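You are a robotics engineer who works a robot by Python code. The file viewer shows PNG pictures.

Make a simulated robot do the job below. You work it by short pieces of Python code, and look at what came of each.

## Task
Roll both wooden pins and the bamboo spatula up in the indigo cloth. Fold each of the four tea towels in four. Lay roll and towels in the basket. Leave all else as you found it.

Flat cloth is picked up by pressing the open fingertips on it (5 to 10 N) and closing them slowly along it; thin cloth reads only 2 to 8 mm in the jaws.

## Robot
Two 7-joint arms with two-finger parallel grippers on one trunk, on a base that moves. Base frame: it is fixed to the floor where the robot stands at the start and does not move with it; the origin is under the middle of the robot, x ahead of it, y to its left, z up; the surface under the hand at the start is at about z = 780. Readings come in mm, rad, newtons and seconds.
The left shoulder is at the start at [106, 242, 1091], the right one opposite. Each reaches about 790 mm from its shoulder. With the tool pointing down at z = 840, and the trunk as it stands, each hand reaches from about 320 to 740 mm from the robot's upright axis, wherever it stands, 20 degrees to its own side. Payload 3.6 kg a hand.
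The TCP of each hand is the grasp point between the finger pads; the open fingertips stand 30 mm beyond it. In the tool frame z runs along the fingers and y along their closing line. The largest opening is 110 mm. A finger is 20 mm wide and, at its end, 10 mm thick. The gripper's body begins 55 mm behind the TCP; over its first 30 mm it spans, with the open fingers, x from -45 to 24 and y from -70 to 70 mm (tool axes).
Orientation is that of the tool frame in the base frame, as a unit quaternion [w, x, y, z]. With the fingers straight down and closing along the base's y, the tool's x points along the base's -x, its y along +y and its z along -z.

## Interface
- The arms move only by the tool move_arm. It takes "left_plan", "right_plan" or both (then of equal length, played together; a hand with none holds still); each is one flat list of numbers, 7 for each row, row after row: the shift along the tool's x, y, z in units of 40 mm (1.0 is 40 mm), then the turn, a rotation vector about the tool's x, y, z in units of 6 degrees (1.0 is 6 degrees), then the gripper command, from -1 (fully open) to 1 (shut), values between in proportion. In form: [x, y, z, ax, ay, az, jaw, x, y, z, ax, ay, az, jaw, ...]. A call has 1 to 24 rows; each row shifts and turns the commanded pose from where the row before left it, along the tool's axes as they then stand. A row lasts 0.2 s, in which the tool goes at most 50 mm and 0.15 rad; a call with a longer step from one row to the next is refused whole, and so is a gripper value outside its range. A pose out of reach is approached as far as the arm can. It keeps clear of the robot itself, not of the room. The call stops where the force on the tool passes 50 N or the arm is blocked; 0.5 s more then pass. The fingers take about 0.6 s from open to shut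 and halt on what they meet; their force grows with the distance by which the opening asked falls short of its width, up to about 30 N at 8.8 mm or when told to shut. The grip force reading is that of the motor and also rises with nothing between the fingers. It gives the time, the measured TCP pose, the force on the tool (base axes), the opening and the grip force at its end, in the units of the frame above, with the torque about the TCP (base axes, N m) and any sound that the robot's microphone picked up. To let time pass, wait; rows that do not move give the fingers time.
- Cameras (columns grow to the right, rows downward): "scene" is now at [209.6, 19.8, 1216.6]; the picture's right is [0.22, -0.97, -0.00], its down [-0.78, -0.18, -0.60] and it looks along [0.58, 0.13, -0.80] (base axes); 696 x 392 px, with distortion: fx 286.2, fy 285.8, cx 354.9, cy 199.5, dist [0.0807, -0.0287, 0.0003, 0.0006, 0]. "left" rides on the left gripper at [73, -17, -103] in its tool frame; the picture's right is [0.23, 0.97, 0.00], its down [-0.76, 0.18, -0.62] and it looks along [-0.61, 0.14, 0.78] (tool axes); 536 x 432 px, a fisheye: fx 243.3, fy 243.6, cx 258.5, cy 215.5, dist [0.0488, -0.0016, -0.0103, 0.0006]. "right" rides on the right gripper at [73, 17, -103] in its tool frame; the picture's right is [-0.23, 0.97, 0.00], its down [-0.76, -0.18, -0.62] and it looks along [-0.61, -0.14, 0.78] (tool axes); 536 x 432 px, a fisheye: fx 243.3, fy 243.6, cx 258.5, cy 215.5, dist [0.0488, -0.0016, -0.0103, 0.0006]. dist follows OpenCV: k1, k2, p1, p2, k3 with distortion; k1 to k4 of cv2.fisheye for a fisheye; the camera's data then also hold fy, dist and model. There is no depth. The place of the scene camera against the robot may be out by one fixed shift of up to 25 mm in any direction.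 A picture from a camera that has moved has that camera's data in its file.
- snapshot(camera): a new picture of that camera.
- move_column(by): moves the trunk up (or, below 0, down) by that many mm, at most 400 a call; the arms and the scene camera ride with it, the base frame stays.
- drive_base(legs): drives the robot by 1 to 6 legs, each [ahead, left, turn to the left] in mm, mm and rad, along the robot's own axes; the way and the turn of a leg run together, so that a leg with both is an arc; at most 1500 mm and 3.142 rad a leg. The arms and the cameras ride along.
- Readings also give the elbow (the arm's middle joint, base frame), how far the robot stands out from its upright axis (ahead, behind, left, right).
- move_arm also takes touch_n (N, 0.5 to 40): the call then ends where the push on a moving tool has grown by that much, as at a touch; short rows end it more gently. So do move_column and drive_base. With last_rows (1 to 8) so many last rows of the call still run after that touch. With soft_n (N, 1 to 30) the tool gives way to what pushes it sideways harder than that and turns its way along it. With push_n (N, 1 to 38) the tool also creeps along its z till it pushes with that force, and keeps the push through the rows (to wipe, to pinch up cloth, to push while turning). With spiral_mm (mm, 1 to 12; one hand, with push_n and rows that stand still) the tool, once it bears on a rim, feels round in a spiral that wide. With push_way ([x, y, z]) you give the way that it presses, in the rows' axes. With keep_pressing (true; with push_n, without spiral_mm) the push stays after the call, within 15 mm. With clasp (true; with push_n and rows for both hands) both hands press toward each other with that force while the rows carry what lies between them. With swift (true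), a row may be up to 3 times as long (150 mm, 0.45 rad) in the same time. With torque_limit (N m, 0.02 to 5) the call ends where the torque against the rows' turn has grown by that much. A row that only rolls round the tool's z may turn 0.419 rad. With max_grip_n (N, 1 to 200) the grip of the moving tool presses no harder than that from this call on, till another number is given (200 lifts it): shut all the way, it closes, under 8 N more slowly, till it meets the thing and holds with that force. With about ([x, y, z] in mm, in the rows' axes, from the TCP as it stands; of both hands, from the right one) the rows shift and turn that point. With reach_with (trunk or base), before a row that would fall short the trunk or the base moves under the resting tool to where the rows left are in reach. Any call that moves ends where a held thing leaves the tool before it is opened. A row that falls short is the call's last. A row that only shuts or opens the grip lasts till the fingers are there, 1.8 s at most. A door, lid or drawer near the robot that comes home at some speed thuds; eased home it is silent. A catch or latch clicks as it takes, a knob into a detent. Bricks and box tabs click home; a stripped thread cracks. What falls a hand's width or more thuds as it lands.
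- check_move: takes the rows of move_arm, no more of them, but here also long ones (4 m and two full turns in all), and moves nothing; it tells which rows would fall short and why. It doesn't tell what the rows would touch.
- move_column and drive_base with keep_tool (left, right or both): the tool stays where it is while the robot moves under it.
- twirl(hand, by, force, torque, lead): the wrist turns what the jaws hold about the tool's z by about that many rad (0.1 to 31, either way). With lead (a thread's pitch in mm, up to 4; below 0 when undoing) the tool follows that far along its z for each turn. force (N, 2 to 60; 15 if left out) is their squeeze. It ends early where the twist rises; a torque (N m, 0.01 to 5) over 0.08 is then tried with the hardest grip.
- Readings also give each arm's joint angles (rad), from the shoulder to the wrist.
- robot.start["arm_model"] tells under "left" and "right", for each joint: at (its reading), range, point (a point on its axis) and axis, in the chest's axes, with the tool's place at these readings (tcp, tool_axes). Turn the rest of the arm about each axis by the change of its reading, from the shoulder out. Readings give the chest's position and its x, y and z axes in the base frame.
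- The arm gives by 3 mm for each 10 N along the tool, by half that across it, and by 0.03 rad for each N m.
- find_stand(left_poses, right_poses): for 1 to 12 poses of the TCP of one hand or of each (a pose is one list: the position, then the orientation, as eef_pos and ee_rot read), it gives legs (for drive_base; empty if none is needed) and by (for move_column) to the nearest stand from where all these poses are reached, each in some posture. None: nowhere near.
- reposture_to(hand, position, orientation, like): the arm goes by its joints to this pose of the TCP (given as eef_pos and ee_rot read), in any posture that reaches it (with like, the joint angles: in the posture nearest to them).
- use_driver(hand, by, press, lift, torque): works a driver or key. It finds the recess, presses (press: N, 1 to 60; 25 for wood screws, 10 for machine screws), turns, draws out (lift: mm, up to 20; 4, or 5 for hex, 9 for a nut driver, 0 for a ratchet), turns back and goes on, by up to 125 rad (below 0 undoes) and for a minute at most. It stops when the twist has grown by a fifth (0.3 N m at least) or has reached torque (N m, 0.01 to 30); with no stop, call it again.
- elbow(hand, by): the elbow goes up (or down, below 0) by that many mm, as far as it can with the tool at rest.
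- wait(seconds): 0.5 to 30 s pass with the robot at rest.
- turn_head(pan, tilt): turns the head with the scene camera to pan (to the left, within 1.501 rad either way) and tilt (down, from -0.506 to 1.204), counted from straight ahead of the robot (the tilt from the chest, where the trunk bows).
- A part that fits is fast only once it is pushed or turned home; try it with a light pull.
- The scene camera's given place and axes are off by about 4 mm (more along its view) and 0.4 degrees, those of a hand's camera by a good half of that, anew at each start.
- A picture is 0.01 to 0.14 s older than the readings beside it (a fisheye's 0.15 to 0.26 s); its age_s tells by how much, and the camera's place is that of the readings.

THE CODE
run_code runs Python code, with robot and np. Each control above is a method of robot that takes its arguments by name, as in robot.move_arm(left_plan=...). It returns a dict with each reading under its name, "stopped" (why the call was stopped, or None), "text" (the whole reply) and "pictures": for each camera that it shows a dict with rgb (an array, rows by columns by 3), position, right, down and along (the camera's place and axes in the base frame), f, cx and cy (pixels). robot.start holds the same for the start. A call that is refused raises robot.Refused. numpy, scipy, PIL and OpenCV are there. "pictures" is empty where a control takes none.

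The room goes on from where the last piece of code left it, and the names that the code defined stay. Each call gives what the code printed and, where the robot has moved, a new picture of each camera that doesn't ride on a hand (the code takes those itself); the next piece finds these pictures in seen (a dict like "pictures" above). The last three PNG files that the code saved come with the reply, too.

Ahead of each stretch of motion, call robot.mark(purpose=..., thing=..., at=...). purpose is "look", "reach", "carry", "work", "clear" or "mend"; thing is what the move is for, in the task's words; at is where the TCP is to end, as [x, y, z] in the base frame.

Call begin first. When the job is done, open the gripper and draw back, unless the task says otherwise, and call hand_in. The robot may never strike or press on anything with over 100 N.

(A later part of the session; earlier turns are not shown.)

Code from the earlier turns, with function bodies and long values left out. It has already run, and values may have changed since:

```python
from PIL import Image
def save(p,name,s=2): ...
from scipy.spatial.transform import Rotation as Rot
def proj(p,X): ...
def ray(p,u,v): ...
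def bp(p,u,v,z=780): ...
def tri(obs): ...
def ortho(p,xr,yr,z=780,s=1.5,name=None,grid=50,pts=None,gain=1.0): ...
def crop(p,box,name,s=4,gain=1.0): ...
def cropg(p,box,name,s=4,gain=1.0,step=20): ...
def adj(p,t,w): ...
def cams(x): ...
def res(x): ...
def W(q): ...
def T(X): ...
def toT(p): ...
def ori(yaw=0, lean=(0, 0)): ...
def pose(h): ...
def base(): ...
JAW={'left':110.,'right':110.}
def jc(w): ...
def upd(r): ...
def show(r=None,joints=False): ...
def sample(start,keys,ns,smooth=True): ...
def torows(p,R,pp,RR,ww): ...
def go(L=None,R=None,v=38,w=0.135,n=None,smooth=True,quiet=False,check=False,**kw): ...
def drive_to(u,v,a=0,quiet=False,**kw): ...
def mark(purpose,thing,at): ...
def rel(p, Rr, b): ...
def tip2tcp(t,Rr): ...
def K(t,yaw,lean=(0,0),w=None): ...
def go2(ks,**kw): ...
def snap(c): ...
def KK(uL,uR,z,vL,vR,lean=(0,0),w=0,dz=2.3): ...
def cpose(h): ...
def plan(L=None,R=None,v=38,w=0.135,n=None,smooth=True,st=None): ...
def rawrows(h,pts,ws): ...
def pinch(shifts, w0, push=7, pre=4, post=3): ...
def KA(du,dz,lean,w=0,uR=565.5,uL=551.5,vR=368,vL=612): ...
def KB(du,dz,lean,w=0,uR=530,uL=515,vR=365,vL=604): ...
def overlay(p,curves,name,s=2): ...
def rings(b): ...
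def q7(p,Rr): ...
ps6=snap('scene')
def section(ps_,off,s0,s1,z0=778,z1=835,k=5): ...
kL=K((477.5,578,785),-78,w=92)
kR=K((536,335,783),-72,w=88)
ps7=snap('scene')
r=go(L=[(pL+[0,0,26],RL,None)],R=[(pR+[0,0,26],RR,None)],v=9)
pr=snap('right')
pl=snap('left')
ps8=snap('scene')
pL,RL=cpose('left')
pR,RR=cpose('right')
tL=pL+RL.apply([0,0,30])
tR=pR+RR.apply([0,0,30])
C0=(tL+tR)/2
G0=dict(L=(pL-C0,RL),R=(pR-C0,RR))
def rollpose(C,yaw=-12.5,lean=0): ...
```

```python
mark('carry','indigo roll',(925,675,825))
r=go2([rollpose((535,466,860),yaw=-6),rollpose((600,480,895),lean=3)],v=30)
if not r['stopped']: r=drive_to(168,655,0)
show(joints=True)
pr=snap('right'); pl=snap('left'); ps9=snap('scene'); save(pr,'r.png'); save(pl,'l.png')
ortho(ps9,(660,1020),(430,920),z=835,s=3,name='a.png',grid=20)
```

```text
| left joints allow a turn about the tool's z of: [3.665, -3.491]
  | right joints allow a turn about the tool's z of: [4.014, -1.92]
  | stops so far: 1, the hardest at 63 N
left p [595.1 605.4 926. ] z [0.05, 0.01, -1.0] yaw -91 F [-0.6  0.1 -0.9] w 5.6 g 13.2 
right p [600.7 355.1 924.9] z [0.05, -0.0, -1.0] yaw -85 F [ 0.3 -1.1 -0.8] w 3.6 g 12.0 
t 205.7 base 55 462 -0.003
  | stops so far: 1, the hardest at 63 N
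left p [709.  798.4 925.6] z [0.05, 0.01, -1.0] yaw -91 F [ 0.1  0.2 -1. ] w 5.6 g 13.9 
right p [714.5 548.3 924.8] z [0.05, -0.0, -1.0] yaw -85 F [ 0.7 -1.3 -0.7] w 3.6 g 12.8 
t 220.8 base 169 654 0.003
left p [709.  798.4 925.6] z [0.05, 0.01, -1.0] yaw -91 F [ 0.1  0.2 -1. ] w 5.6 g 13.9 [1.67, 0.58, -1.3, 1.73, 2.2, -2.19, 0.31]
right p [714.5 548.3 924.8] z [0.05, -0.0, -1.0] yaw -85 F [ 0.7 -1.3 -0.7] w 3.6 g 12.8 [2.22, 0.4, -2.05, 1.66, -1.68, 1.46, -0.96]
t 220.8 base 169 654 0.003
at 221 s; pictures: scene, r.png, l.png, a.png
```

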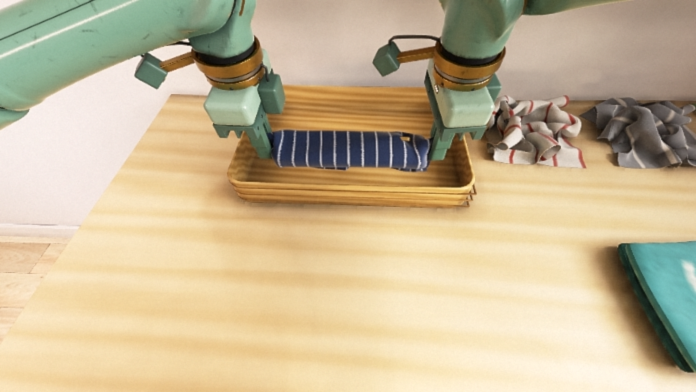

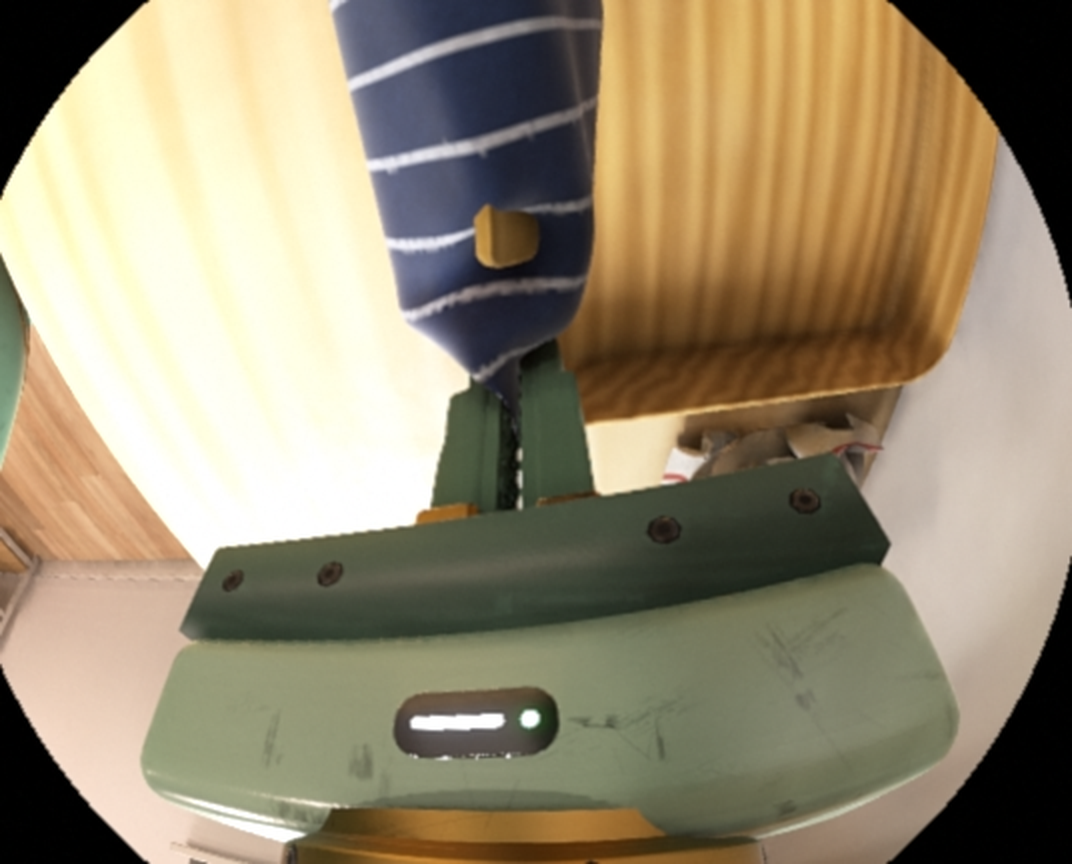

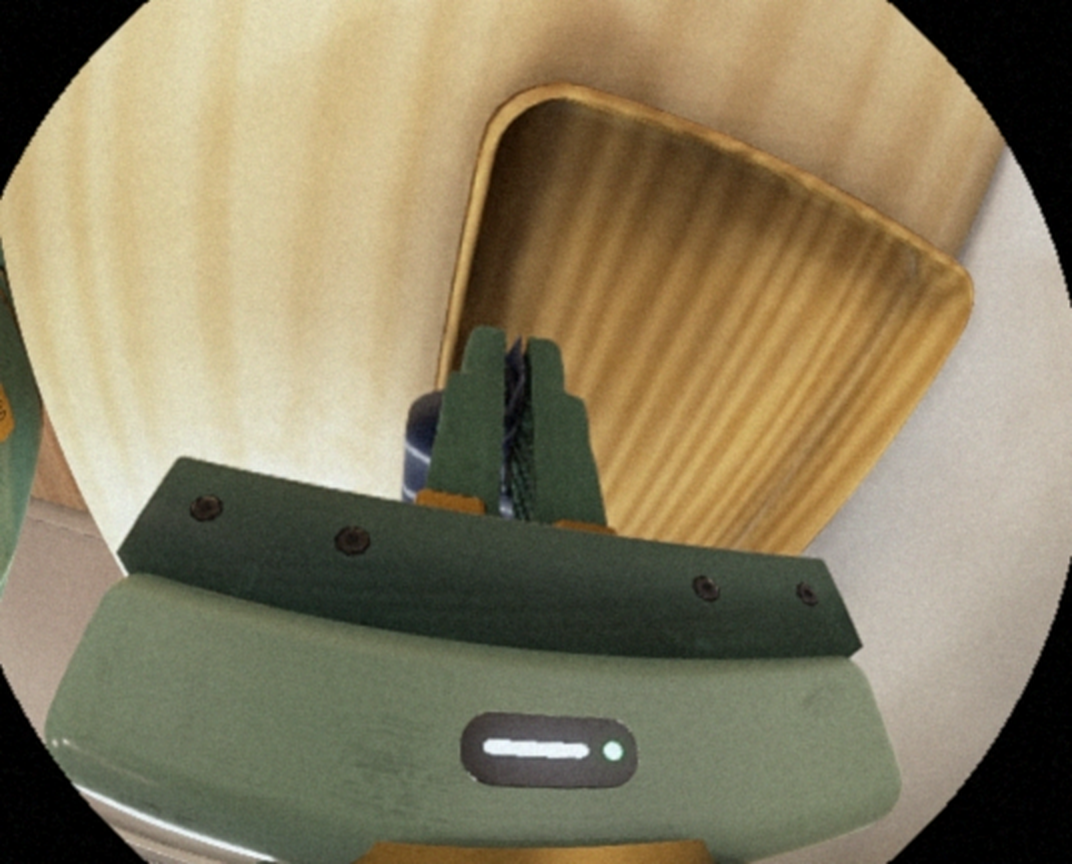

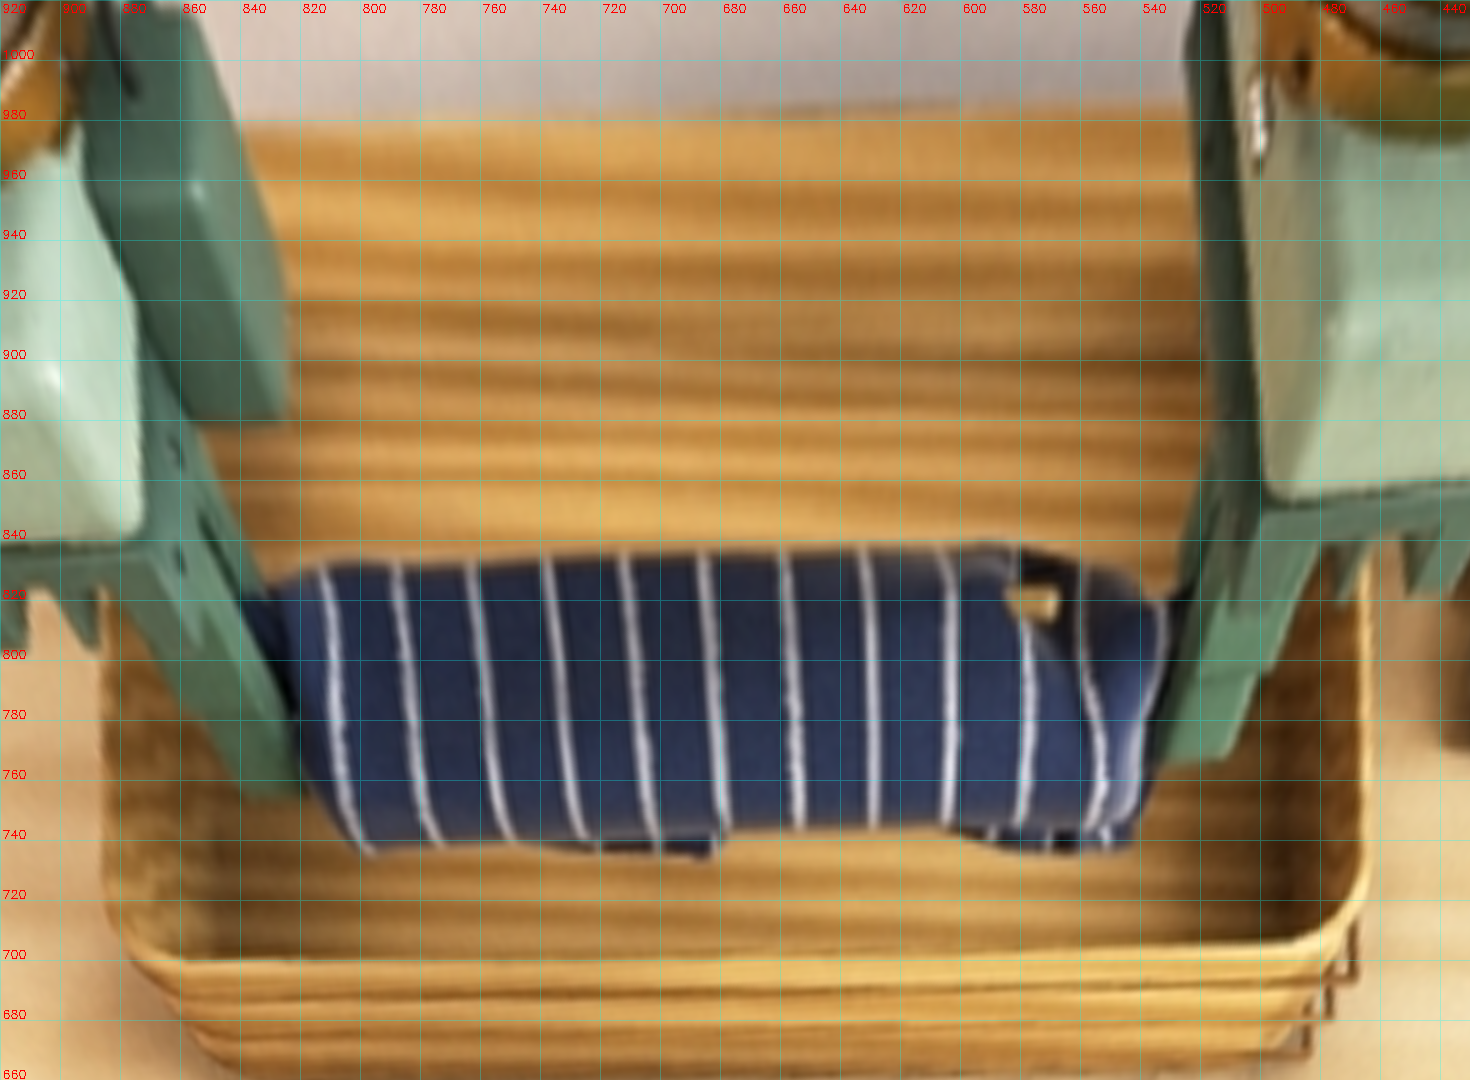

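```python
ks=[rollpose((790,675,878),lean=11),rollpose((855,675,838),lean=18),rollpose((892,675,812),lean=21),rollpose((922,675,802),lean=21)]
r=go2(ks,v=[36,30,20,14])
if not r['stopped']: r=go2([rollpose((925,675,788),lean=21)],v=3.5,touch_n=2.0)
pr=snap('right'); pl=snap('left'); ps9=snap('scene'); save(pr,'r.png'); save(pl,'l.png')
cropg(ps9,(220,60,500,220),'a.png',s=6,gain=1.3)
```

```text
| left joints allow a turn about the tool's z of: [2.443, -3.665]
  | right joints allow a turn about the tool's z of: [4.363, -1.571]
  | stops so far: 1, the hardest at 63 N
left p [908.6 800.4 830.5] z [0.36, 0.01, -0.93] yaw -91 F [-0.4 -0.2 -0.3] w 5.2 g 12.9 
right p [913.6 548.9 830.6] z [0.35, -0.0, -0.93] yaw -84 F [ 0.2 -0.8 -1.1] w 3.6 g 11.8 
t 224.7 base 169 654 0.003
STOPPED: stopped in row 4 (left hand): the force on the tool changed by as much as was asked; the commanded pose now lies on the row's line, as far along as the tool got
  | left joints allow a turn about the tool's z of: [2.443, -3.665]
  | right joints allow a turn about the tool's z of: [4.363, -1.571]
  | stops so far: 1, the hardest at 63 N
  | stopped in row 4 (left hand): the force on the tool changed by as much as was asked; the commanded pose now lies on the row's line, as far along as the tool got
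left p [909.5 801.  824.3] z [0.36, 0.0, -0.93] yaw -90 F [ 0.   0.6 -0.3] w 5.2 g 13.0 
right p [914.4 549.9 824.5] z [0.36, -0.0, -0.93] yaw -84 F [-0.  -0.5 -0.3] w 3.6 g 12.4 
t 226.0 base 169 654 0.003
at 226 s; pictures: scene, r.png, l.png, a.png
```

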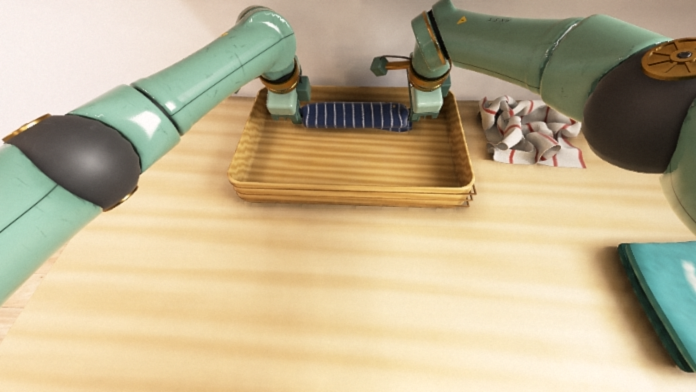

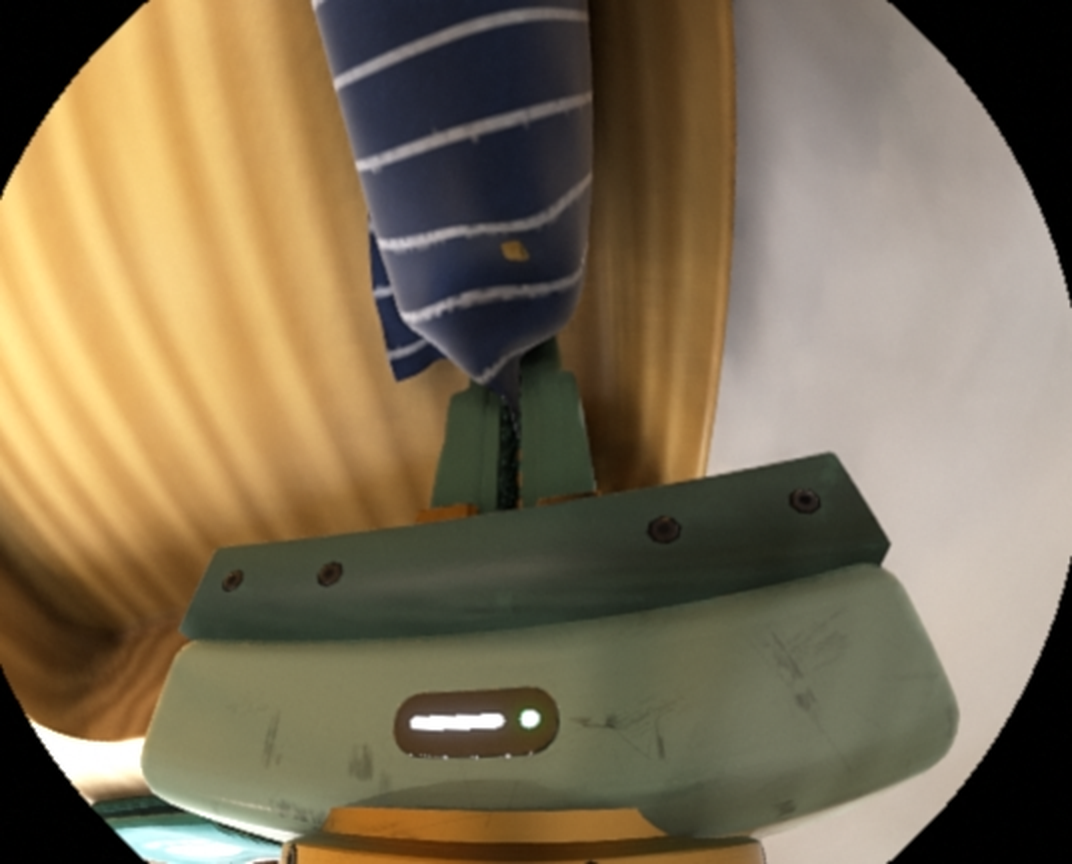

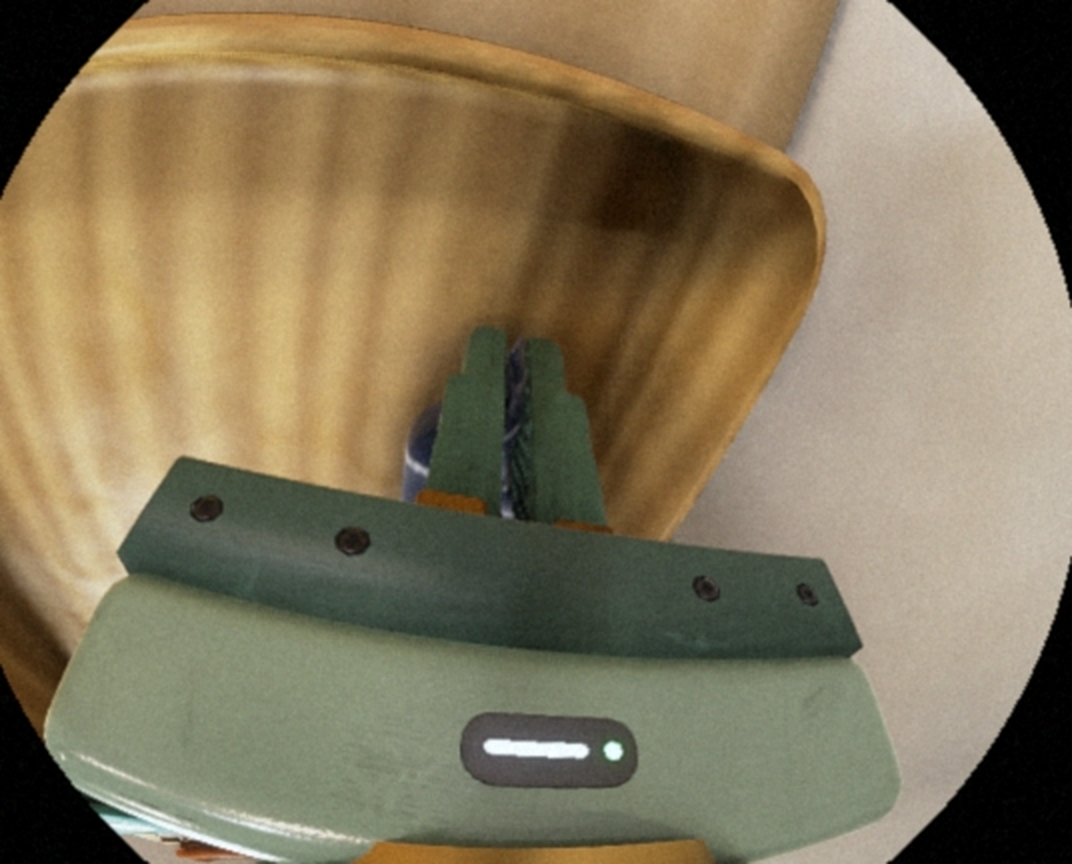

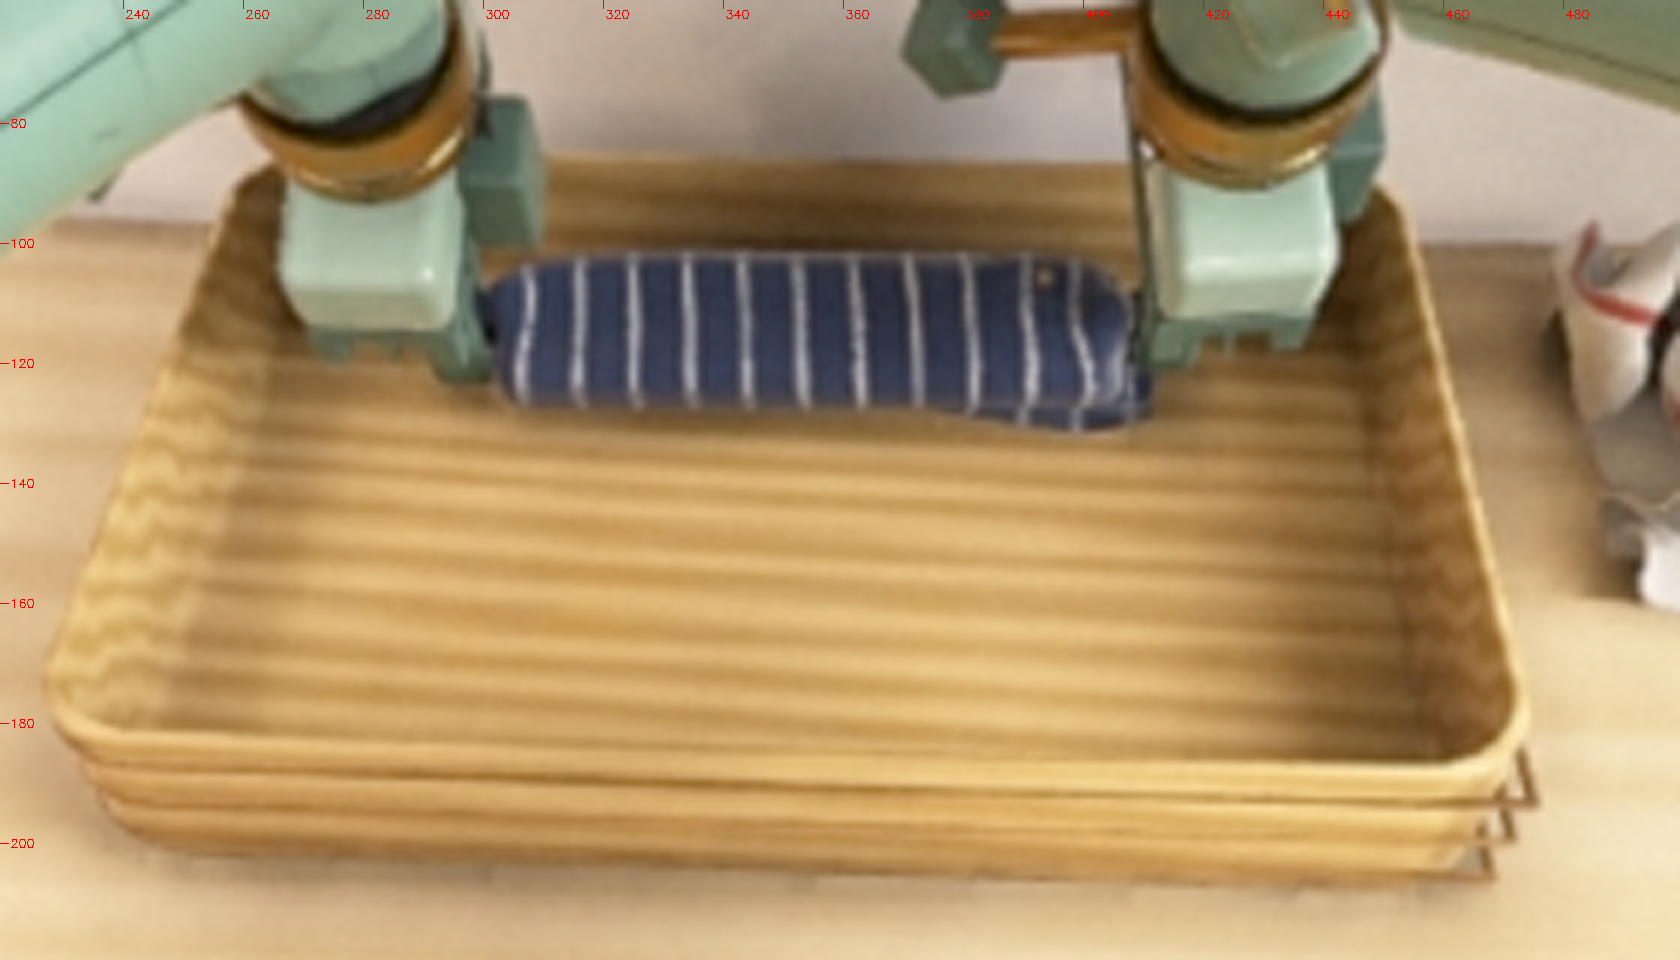

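```python
pL,RL=cpose('left'); pR,RR=cpose('right')
mark('clear','indigo roll',(pL+pR)/2+[-25,0,70])
r=go(L=[(pL+[1,0,-2.5],RL,0),(pL+[1,4,-2.5],RL,34),(pL+[0,22,2],RL,34),(pL+[-26,26,68],RL,34)],
     R=[(pR+[1,0,-2.5],RR,0),(pR+[1,-4,-2.5],RR,34),(pR+[0,-22,2],RR,34),(pR+[-26,-26,68],RR,34)],v=[10,10,14,30],n=[1,2,2,3],max_grip_n=200)
pr=snap('right'); pl=snap('left'); ps10=snap('scene'); save(pr,'r.png'); save(pl,'l.png')
cropg(ps10,(220,60,500,220),'a.png',s=6,gain=1.3)
```

```text
| left joints allow a turn about the tool's z of: [2.618, -3.316]
  | right joints allow a turn about the tool's z of: [4.363, -1.745]
  | stops so far: 1, the hardest at 63 N
left p [884.2 826.7 892.6] z [0.35, 0.0, -0.94] yaw -90 F [-0.  -0.1 -0.2] w 33.6 g 0.1 
right p [888.3 523.3 892.7] z [0.36, 0.0, -0.93] yaw -84 F [-0.  -0.2  0.2] w 34.0 g 0.0 
t 228.2 base 169 654 0.003
at 228 s; pictures: scene, r.png, l.png, a.png
```

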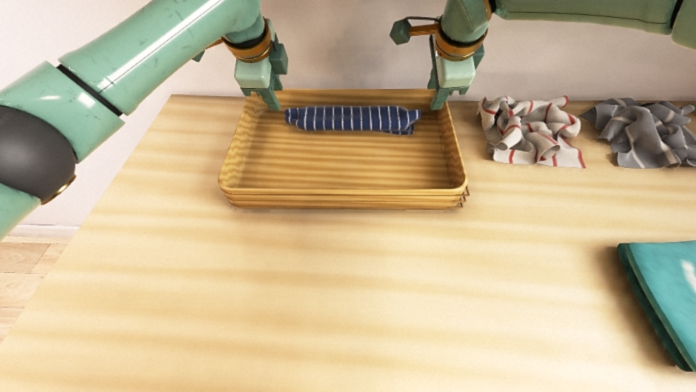

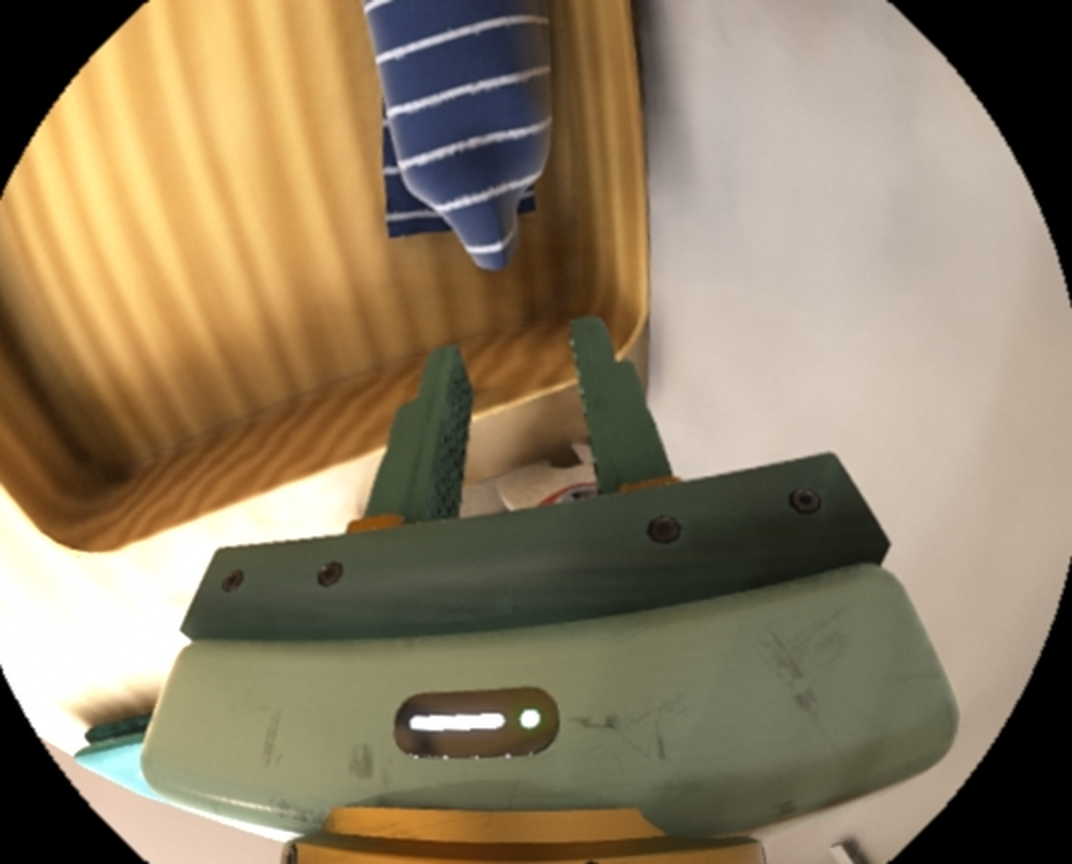

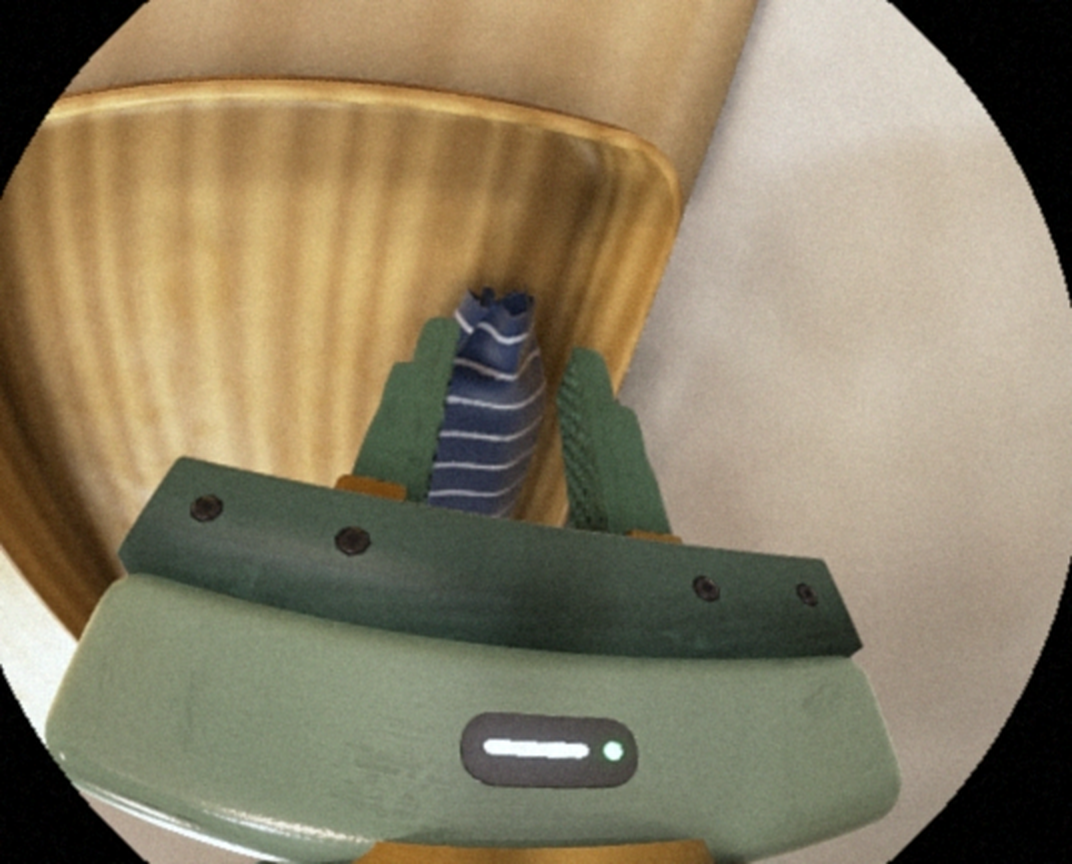

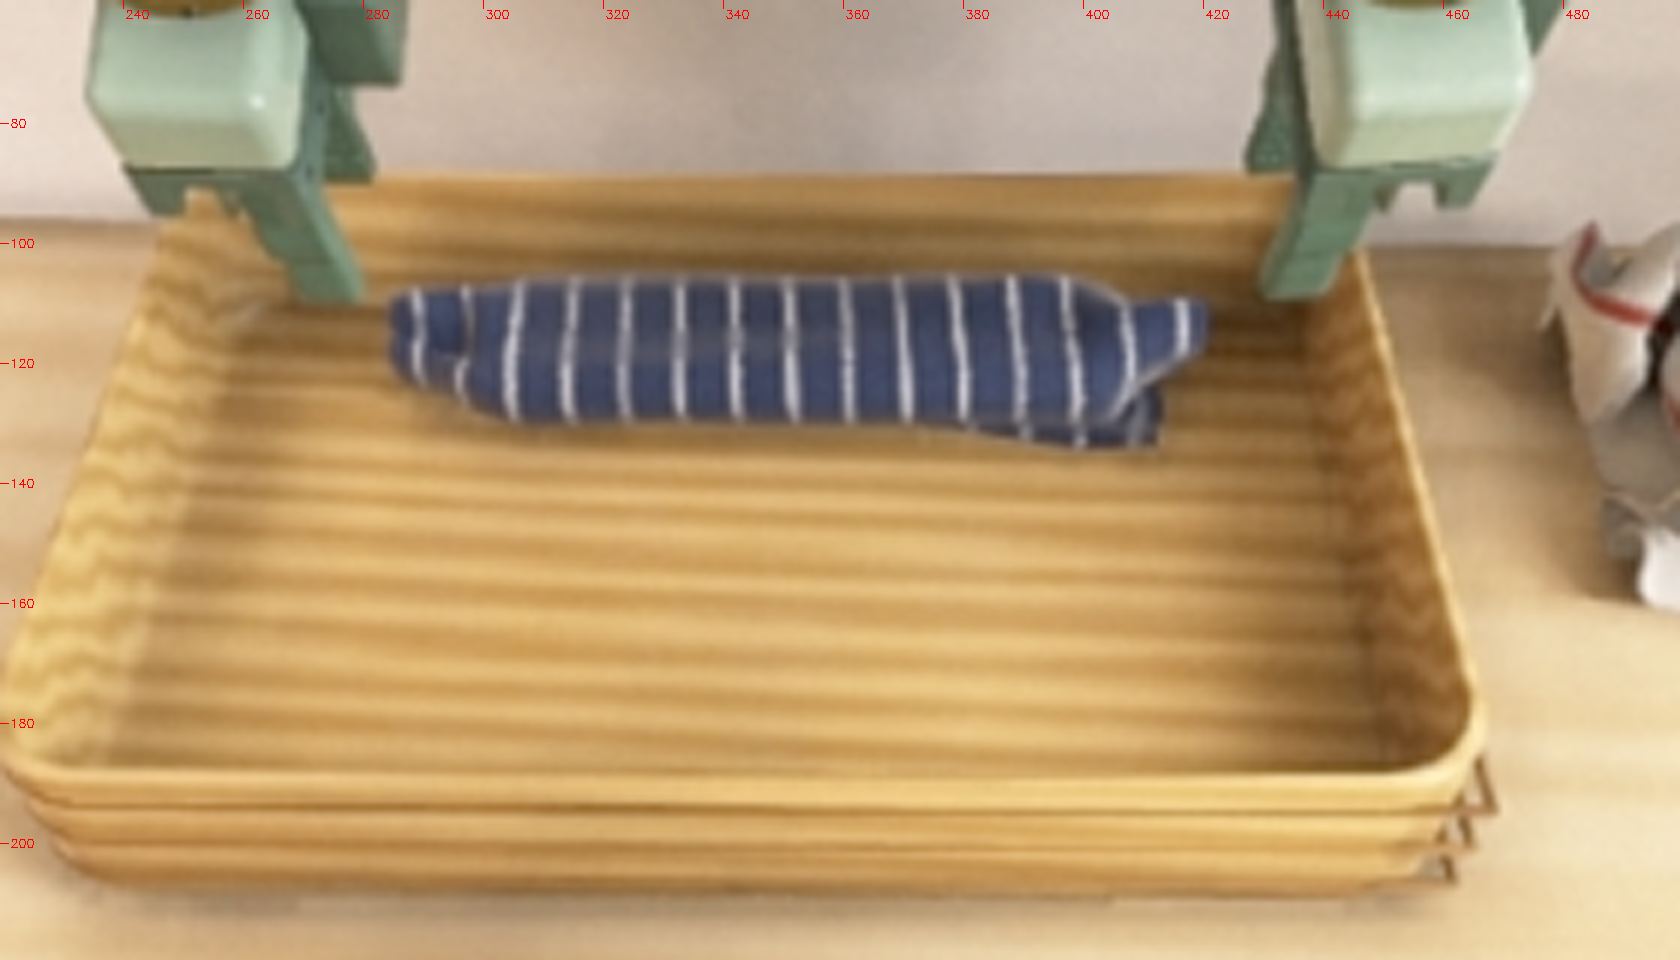

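```python
a=ortho(ps9,(660,1020),(430,920),z=835,s=1.9,grid=20); b=ortho(ps10,(660,1020),(430,920),z=835,s=1.9,grid=20)
Image.fromarray(np.hstack([a,b])).save('a.png')
ortho(ps10,(660,1020),(430,920),z=800,s=3,grid=20,name='b.png')
cropg(ps10,(465,85,696,185),'c.png',s=8,gain=1.2)
```

```text
at 228 s; pictures: a.png, b.png, c.png
```

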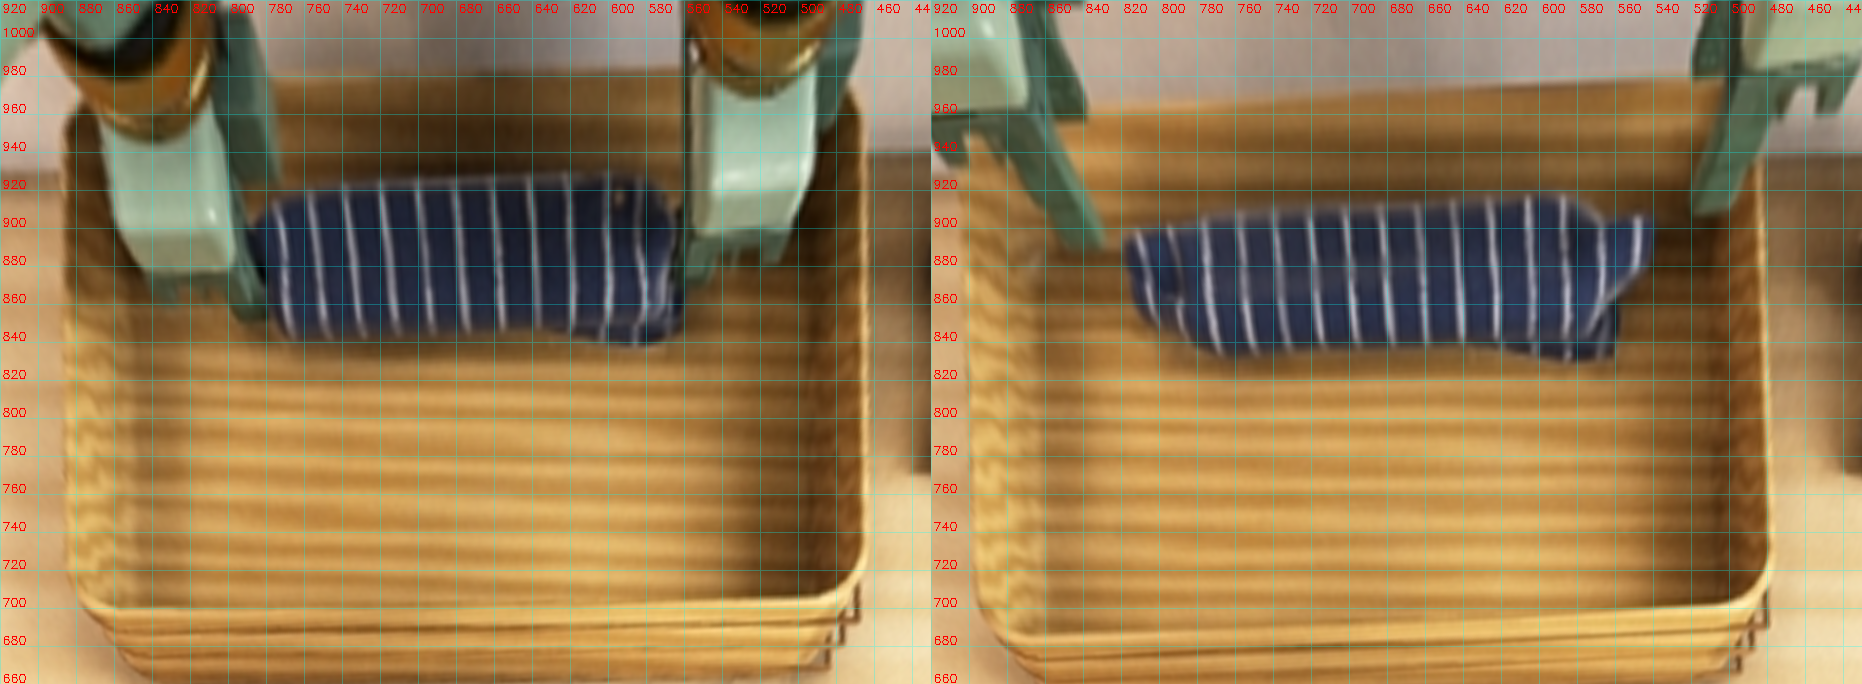

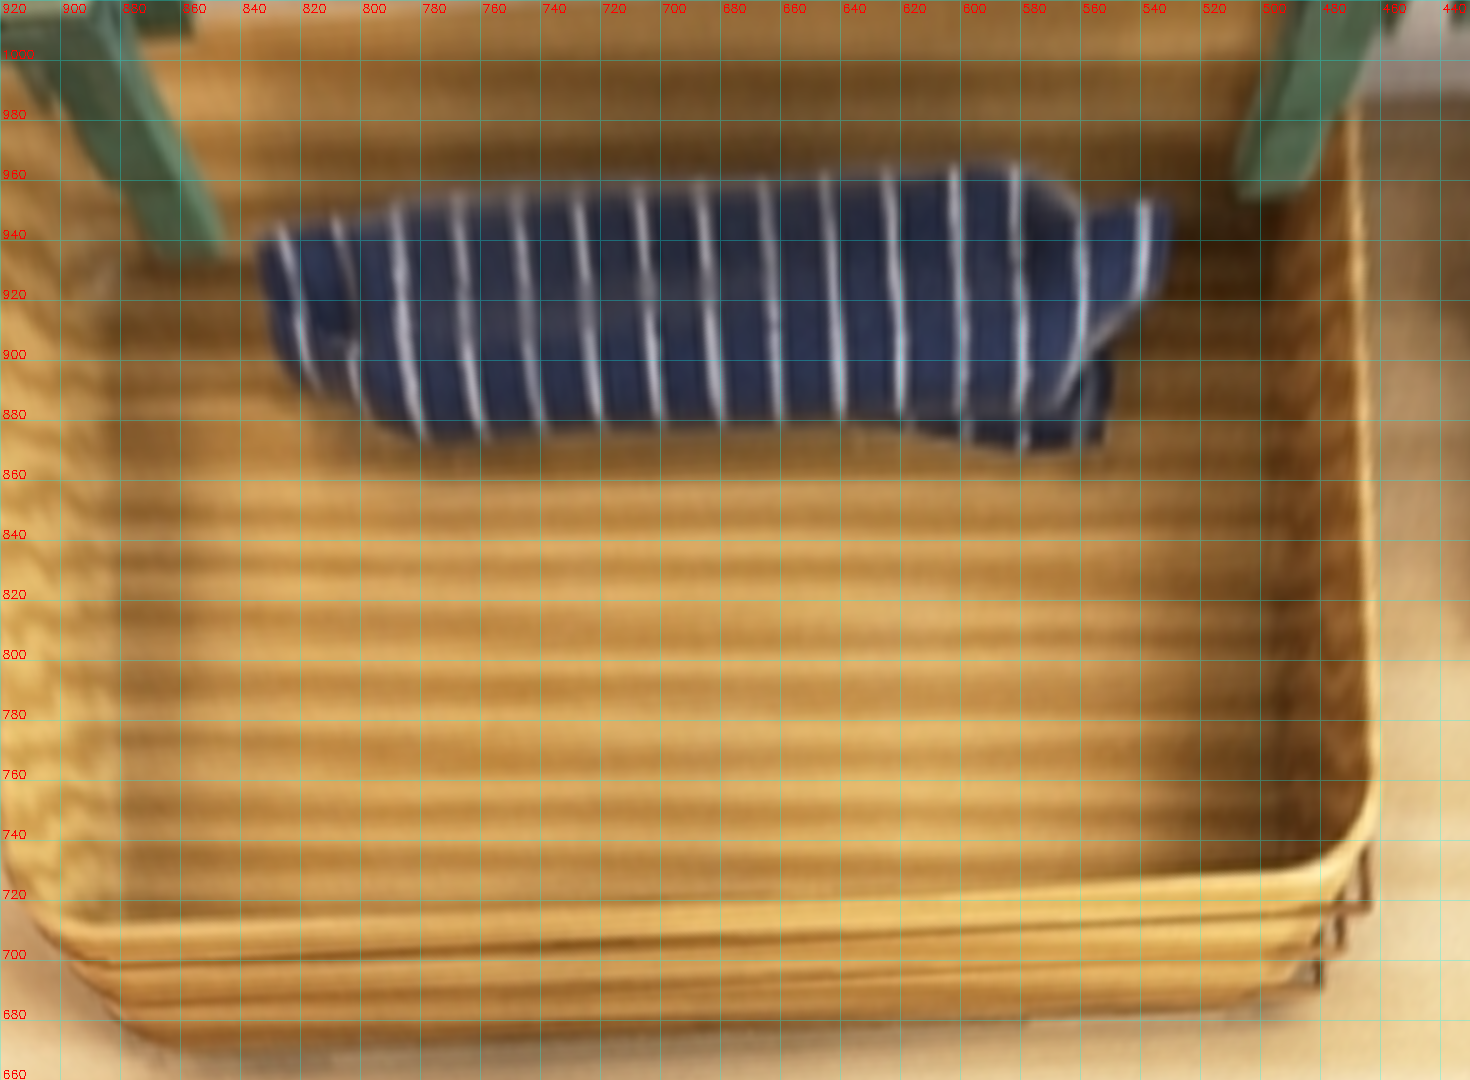

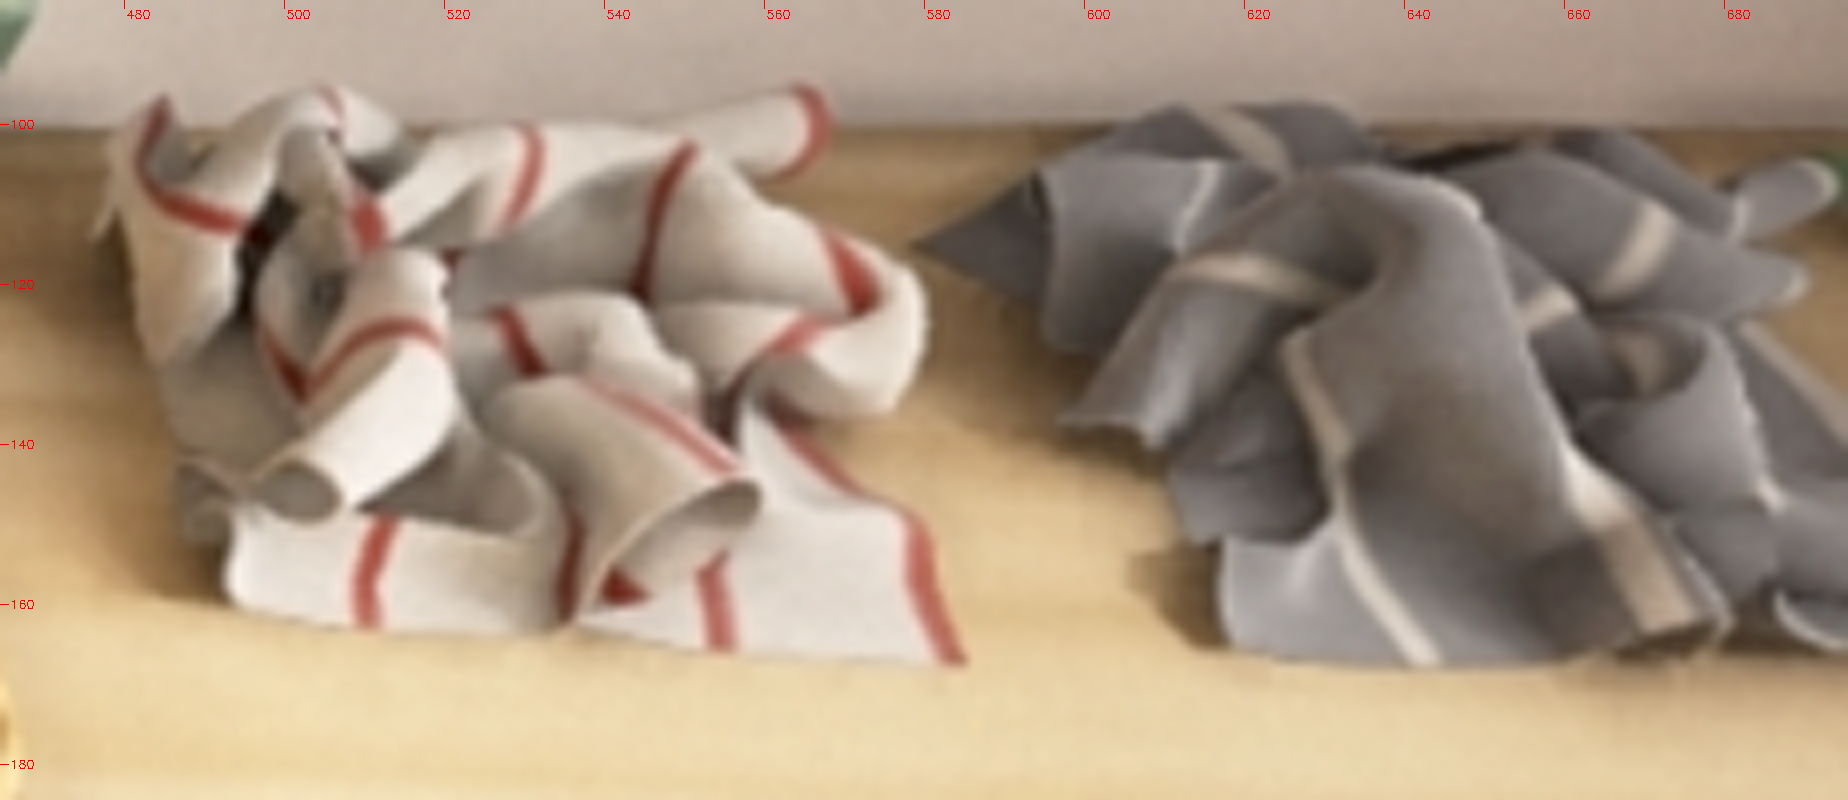

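```python
mark('reach','white tea towel',(810,320,900))
r=go(L=[K((815,760,880),-90,lean=(12,0),w=24)],R=[K((810,550,880),-90,lean=(12,8),w=24)])
r=drive_to(169,320,0)
pr=snap('right'); pl=snap('left'); ps=snap('scene'); save(pr,'r.png'); save(pl,'l.png')
ortho(ps,(760,1030),(190,470),z=795,s=5,grid=20,name='a.png')
```

```text
| left joints allow a turn about the tool's z of: [2.967, -3.142]
  | right joints allow a turn about the tool's z of: [4.014, -1.92]
  | stops so far: 1, the hardest at 63 N
left p [808.4 760.  909.2] z [0.21, -0.0, -0.98] yaw -90 F [-0.2  0.  -0.2] w 23.6 g 0.1 
right p [804.4 546.5 909.4] z [0.21, 0.13, -0.97] yaw -91 F [-0.2 -0.4 -0.1] w 23.8 g 0.3 
t 229.3 base 169 654 0.003
  | stops so far: 1, the hardest at 63 N
left p [808.3 423.8 909.5] z [0.21, 0.0, -0.98] yaw -90 F [-0.  -0.4 -0.2] w 23.6 g 0.0 
right p [803.9 209.7 909.2] z [0.21, 0.13, -0.97] yaw -91 F [-0.  -0.3  0.1] w 23.8 g 0.2 
t 231.8 base 168 317 0.001
at 232 s; pictures: scene, r.png, l.png, a.png
```

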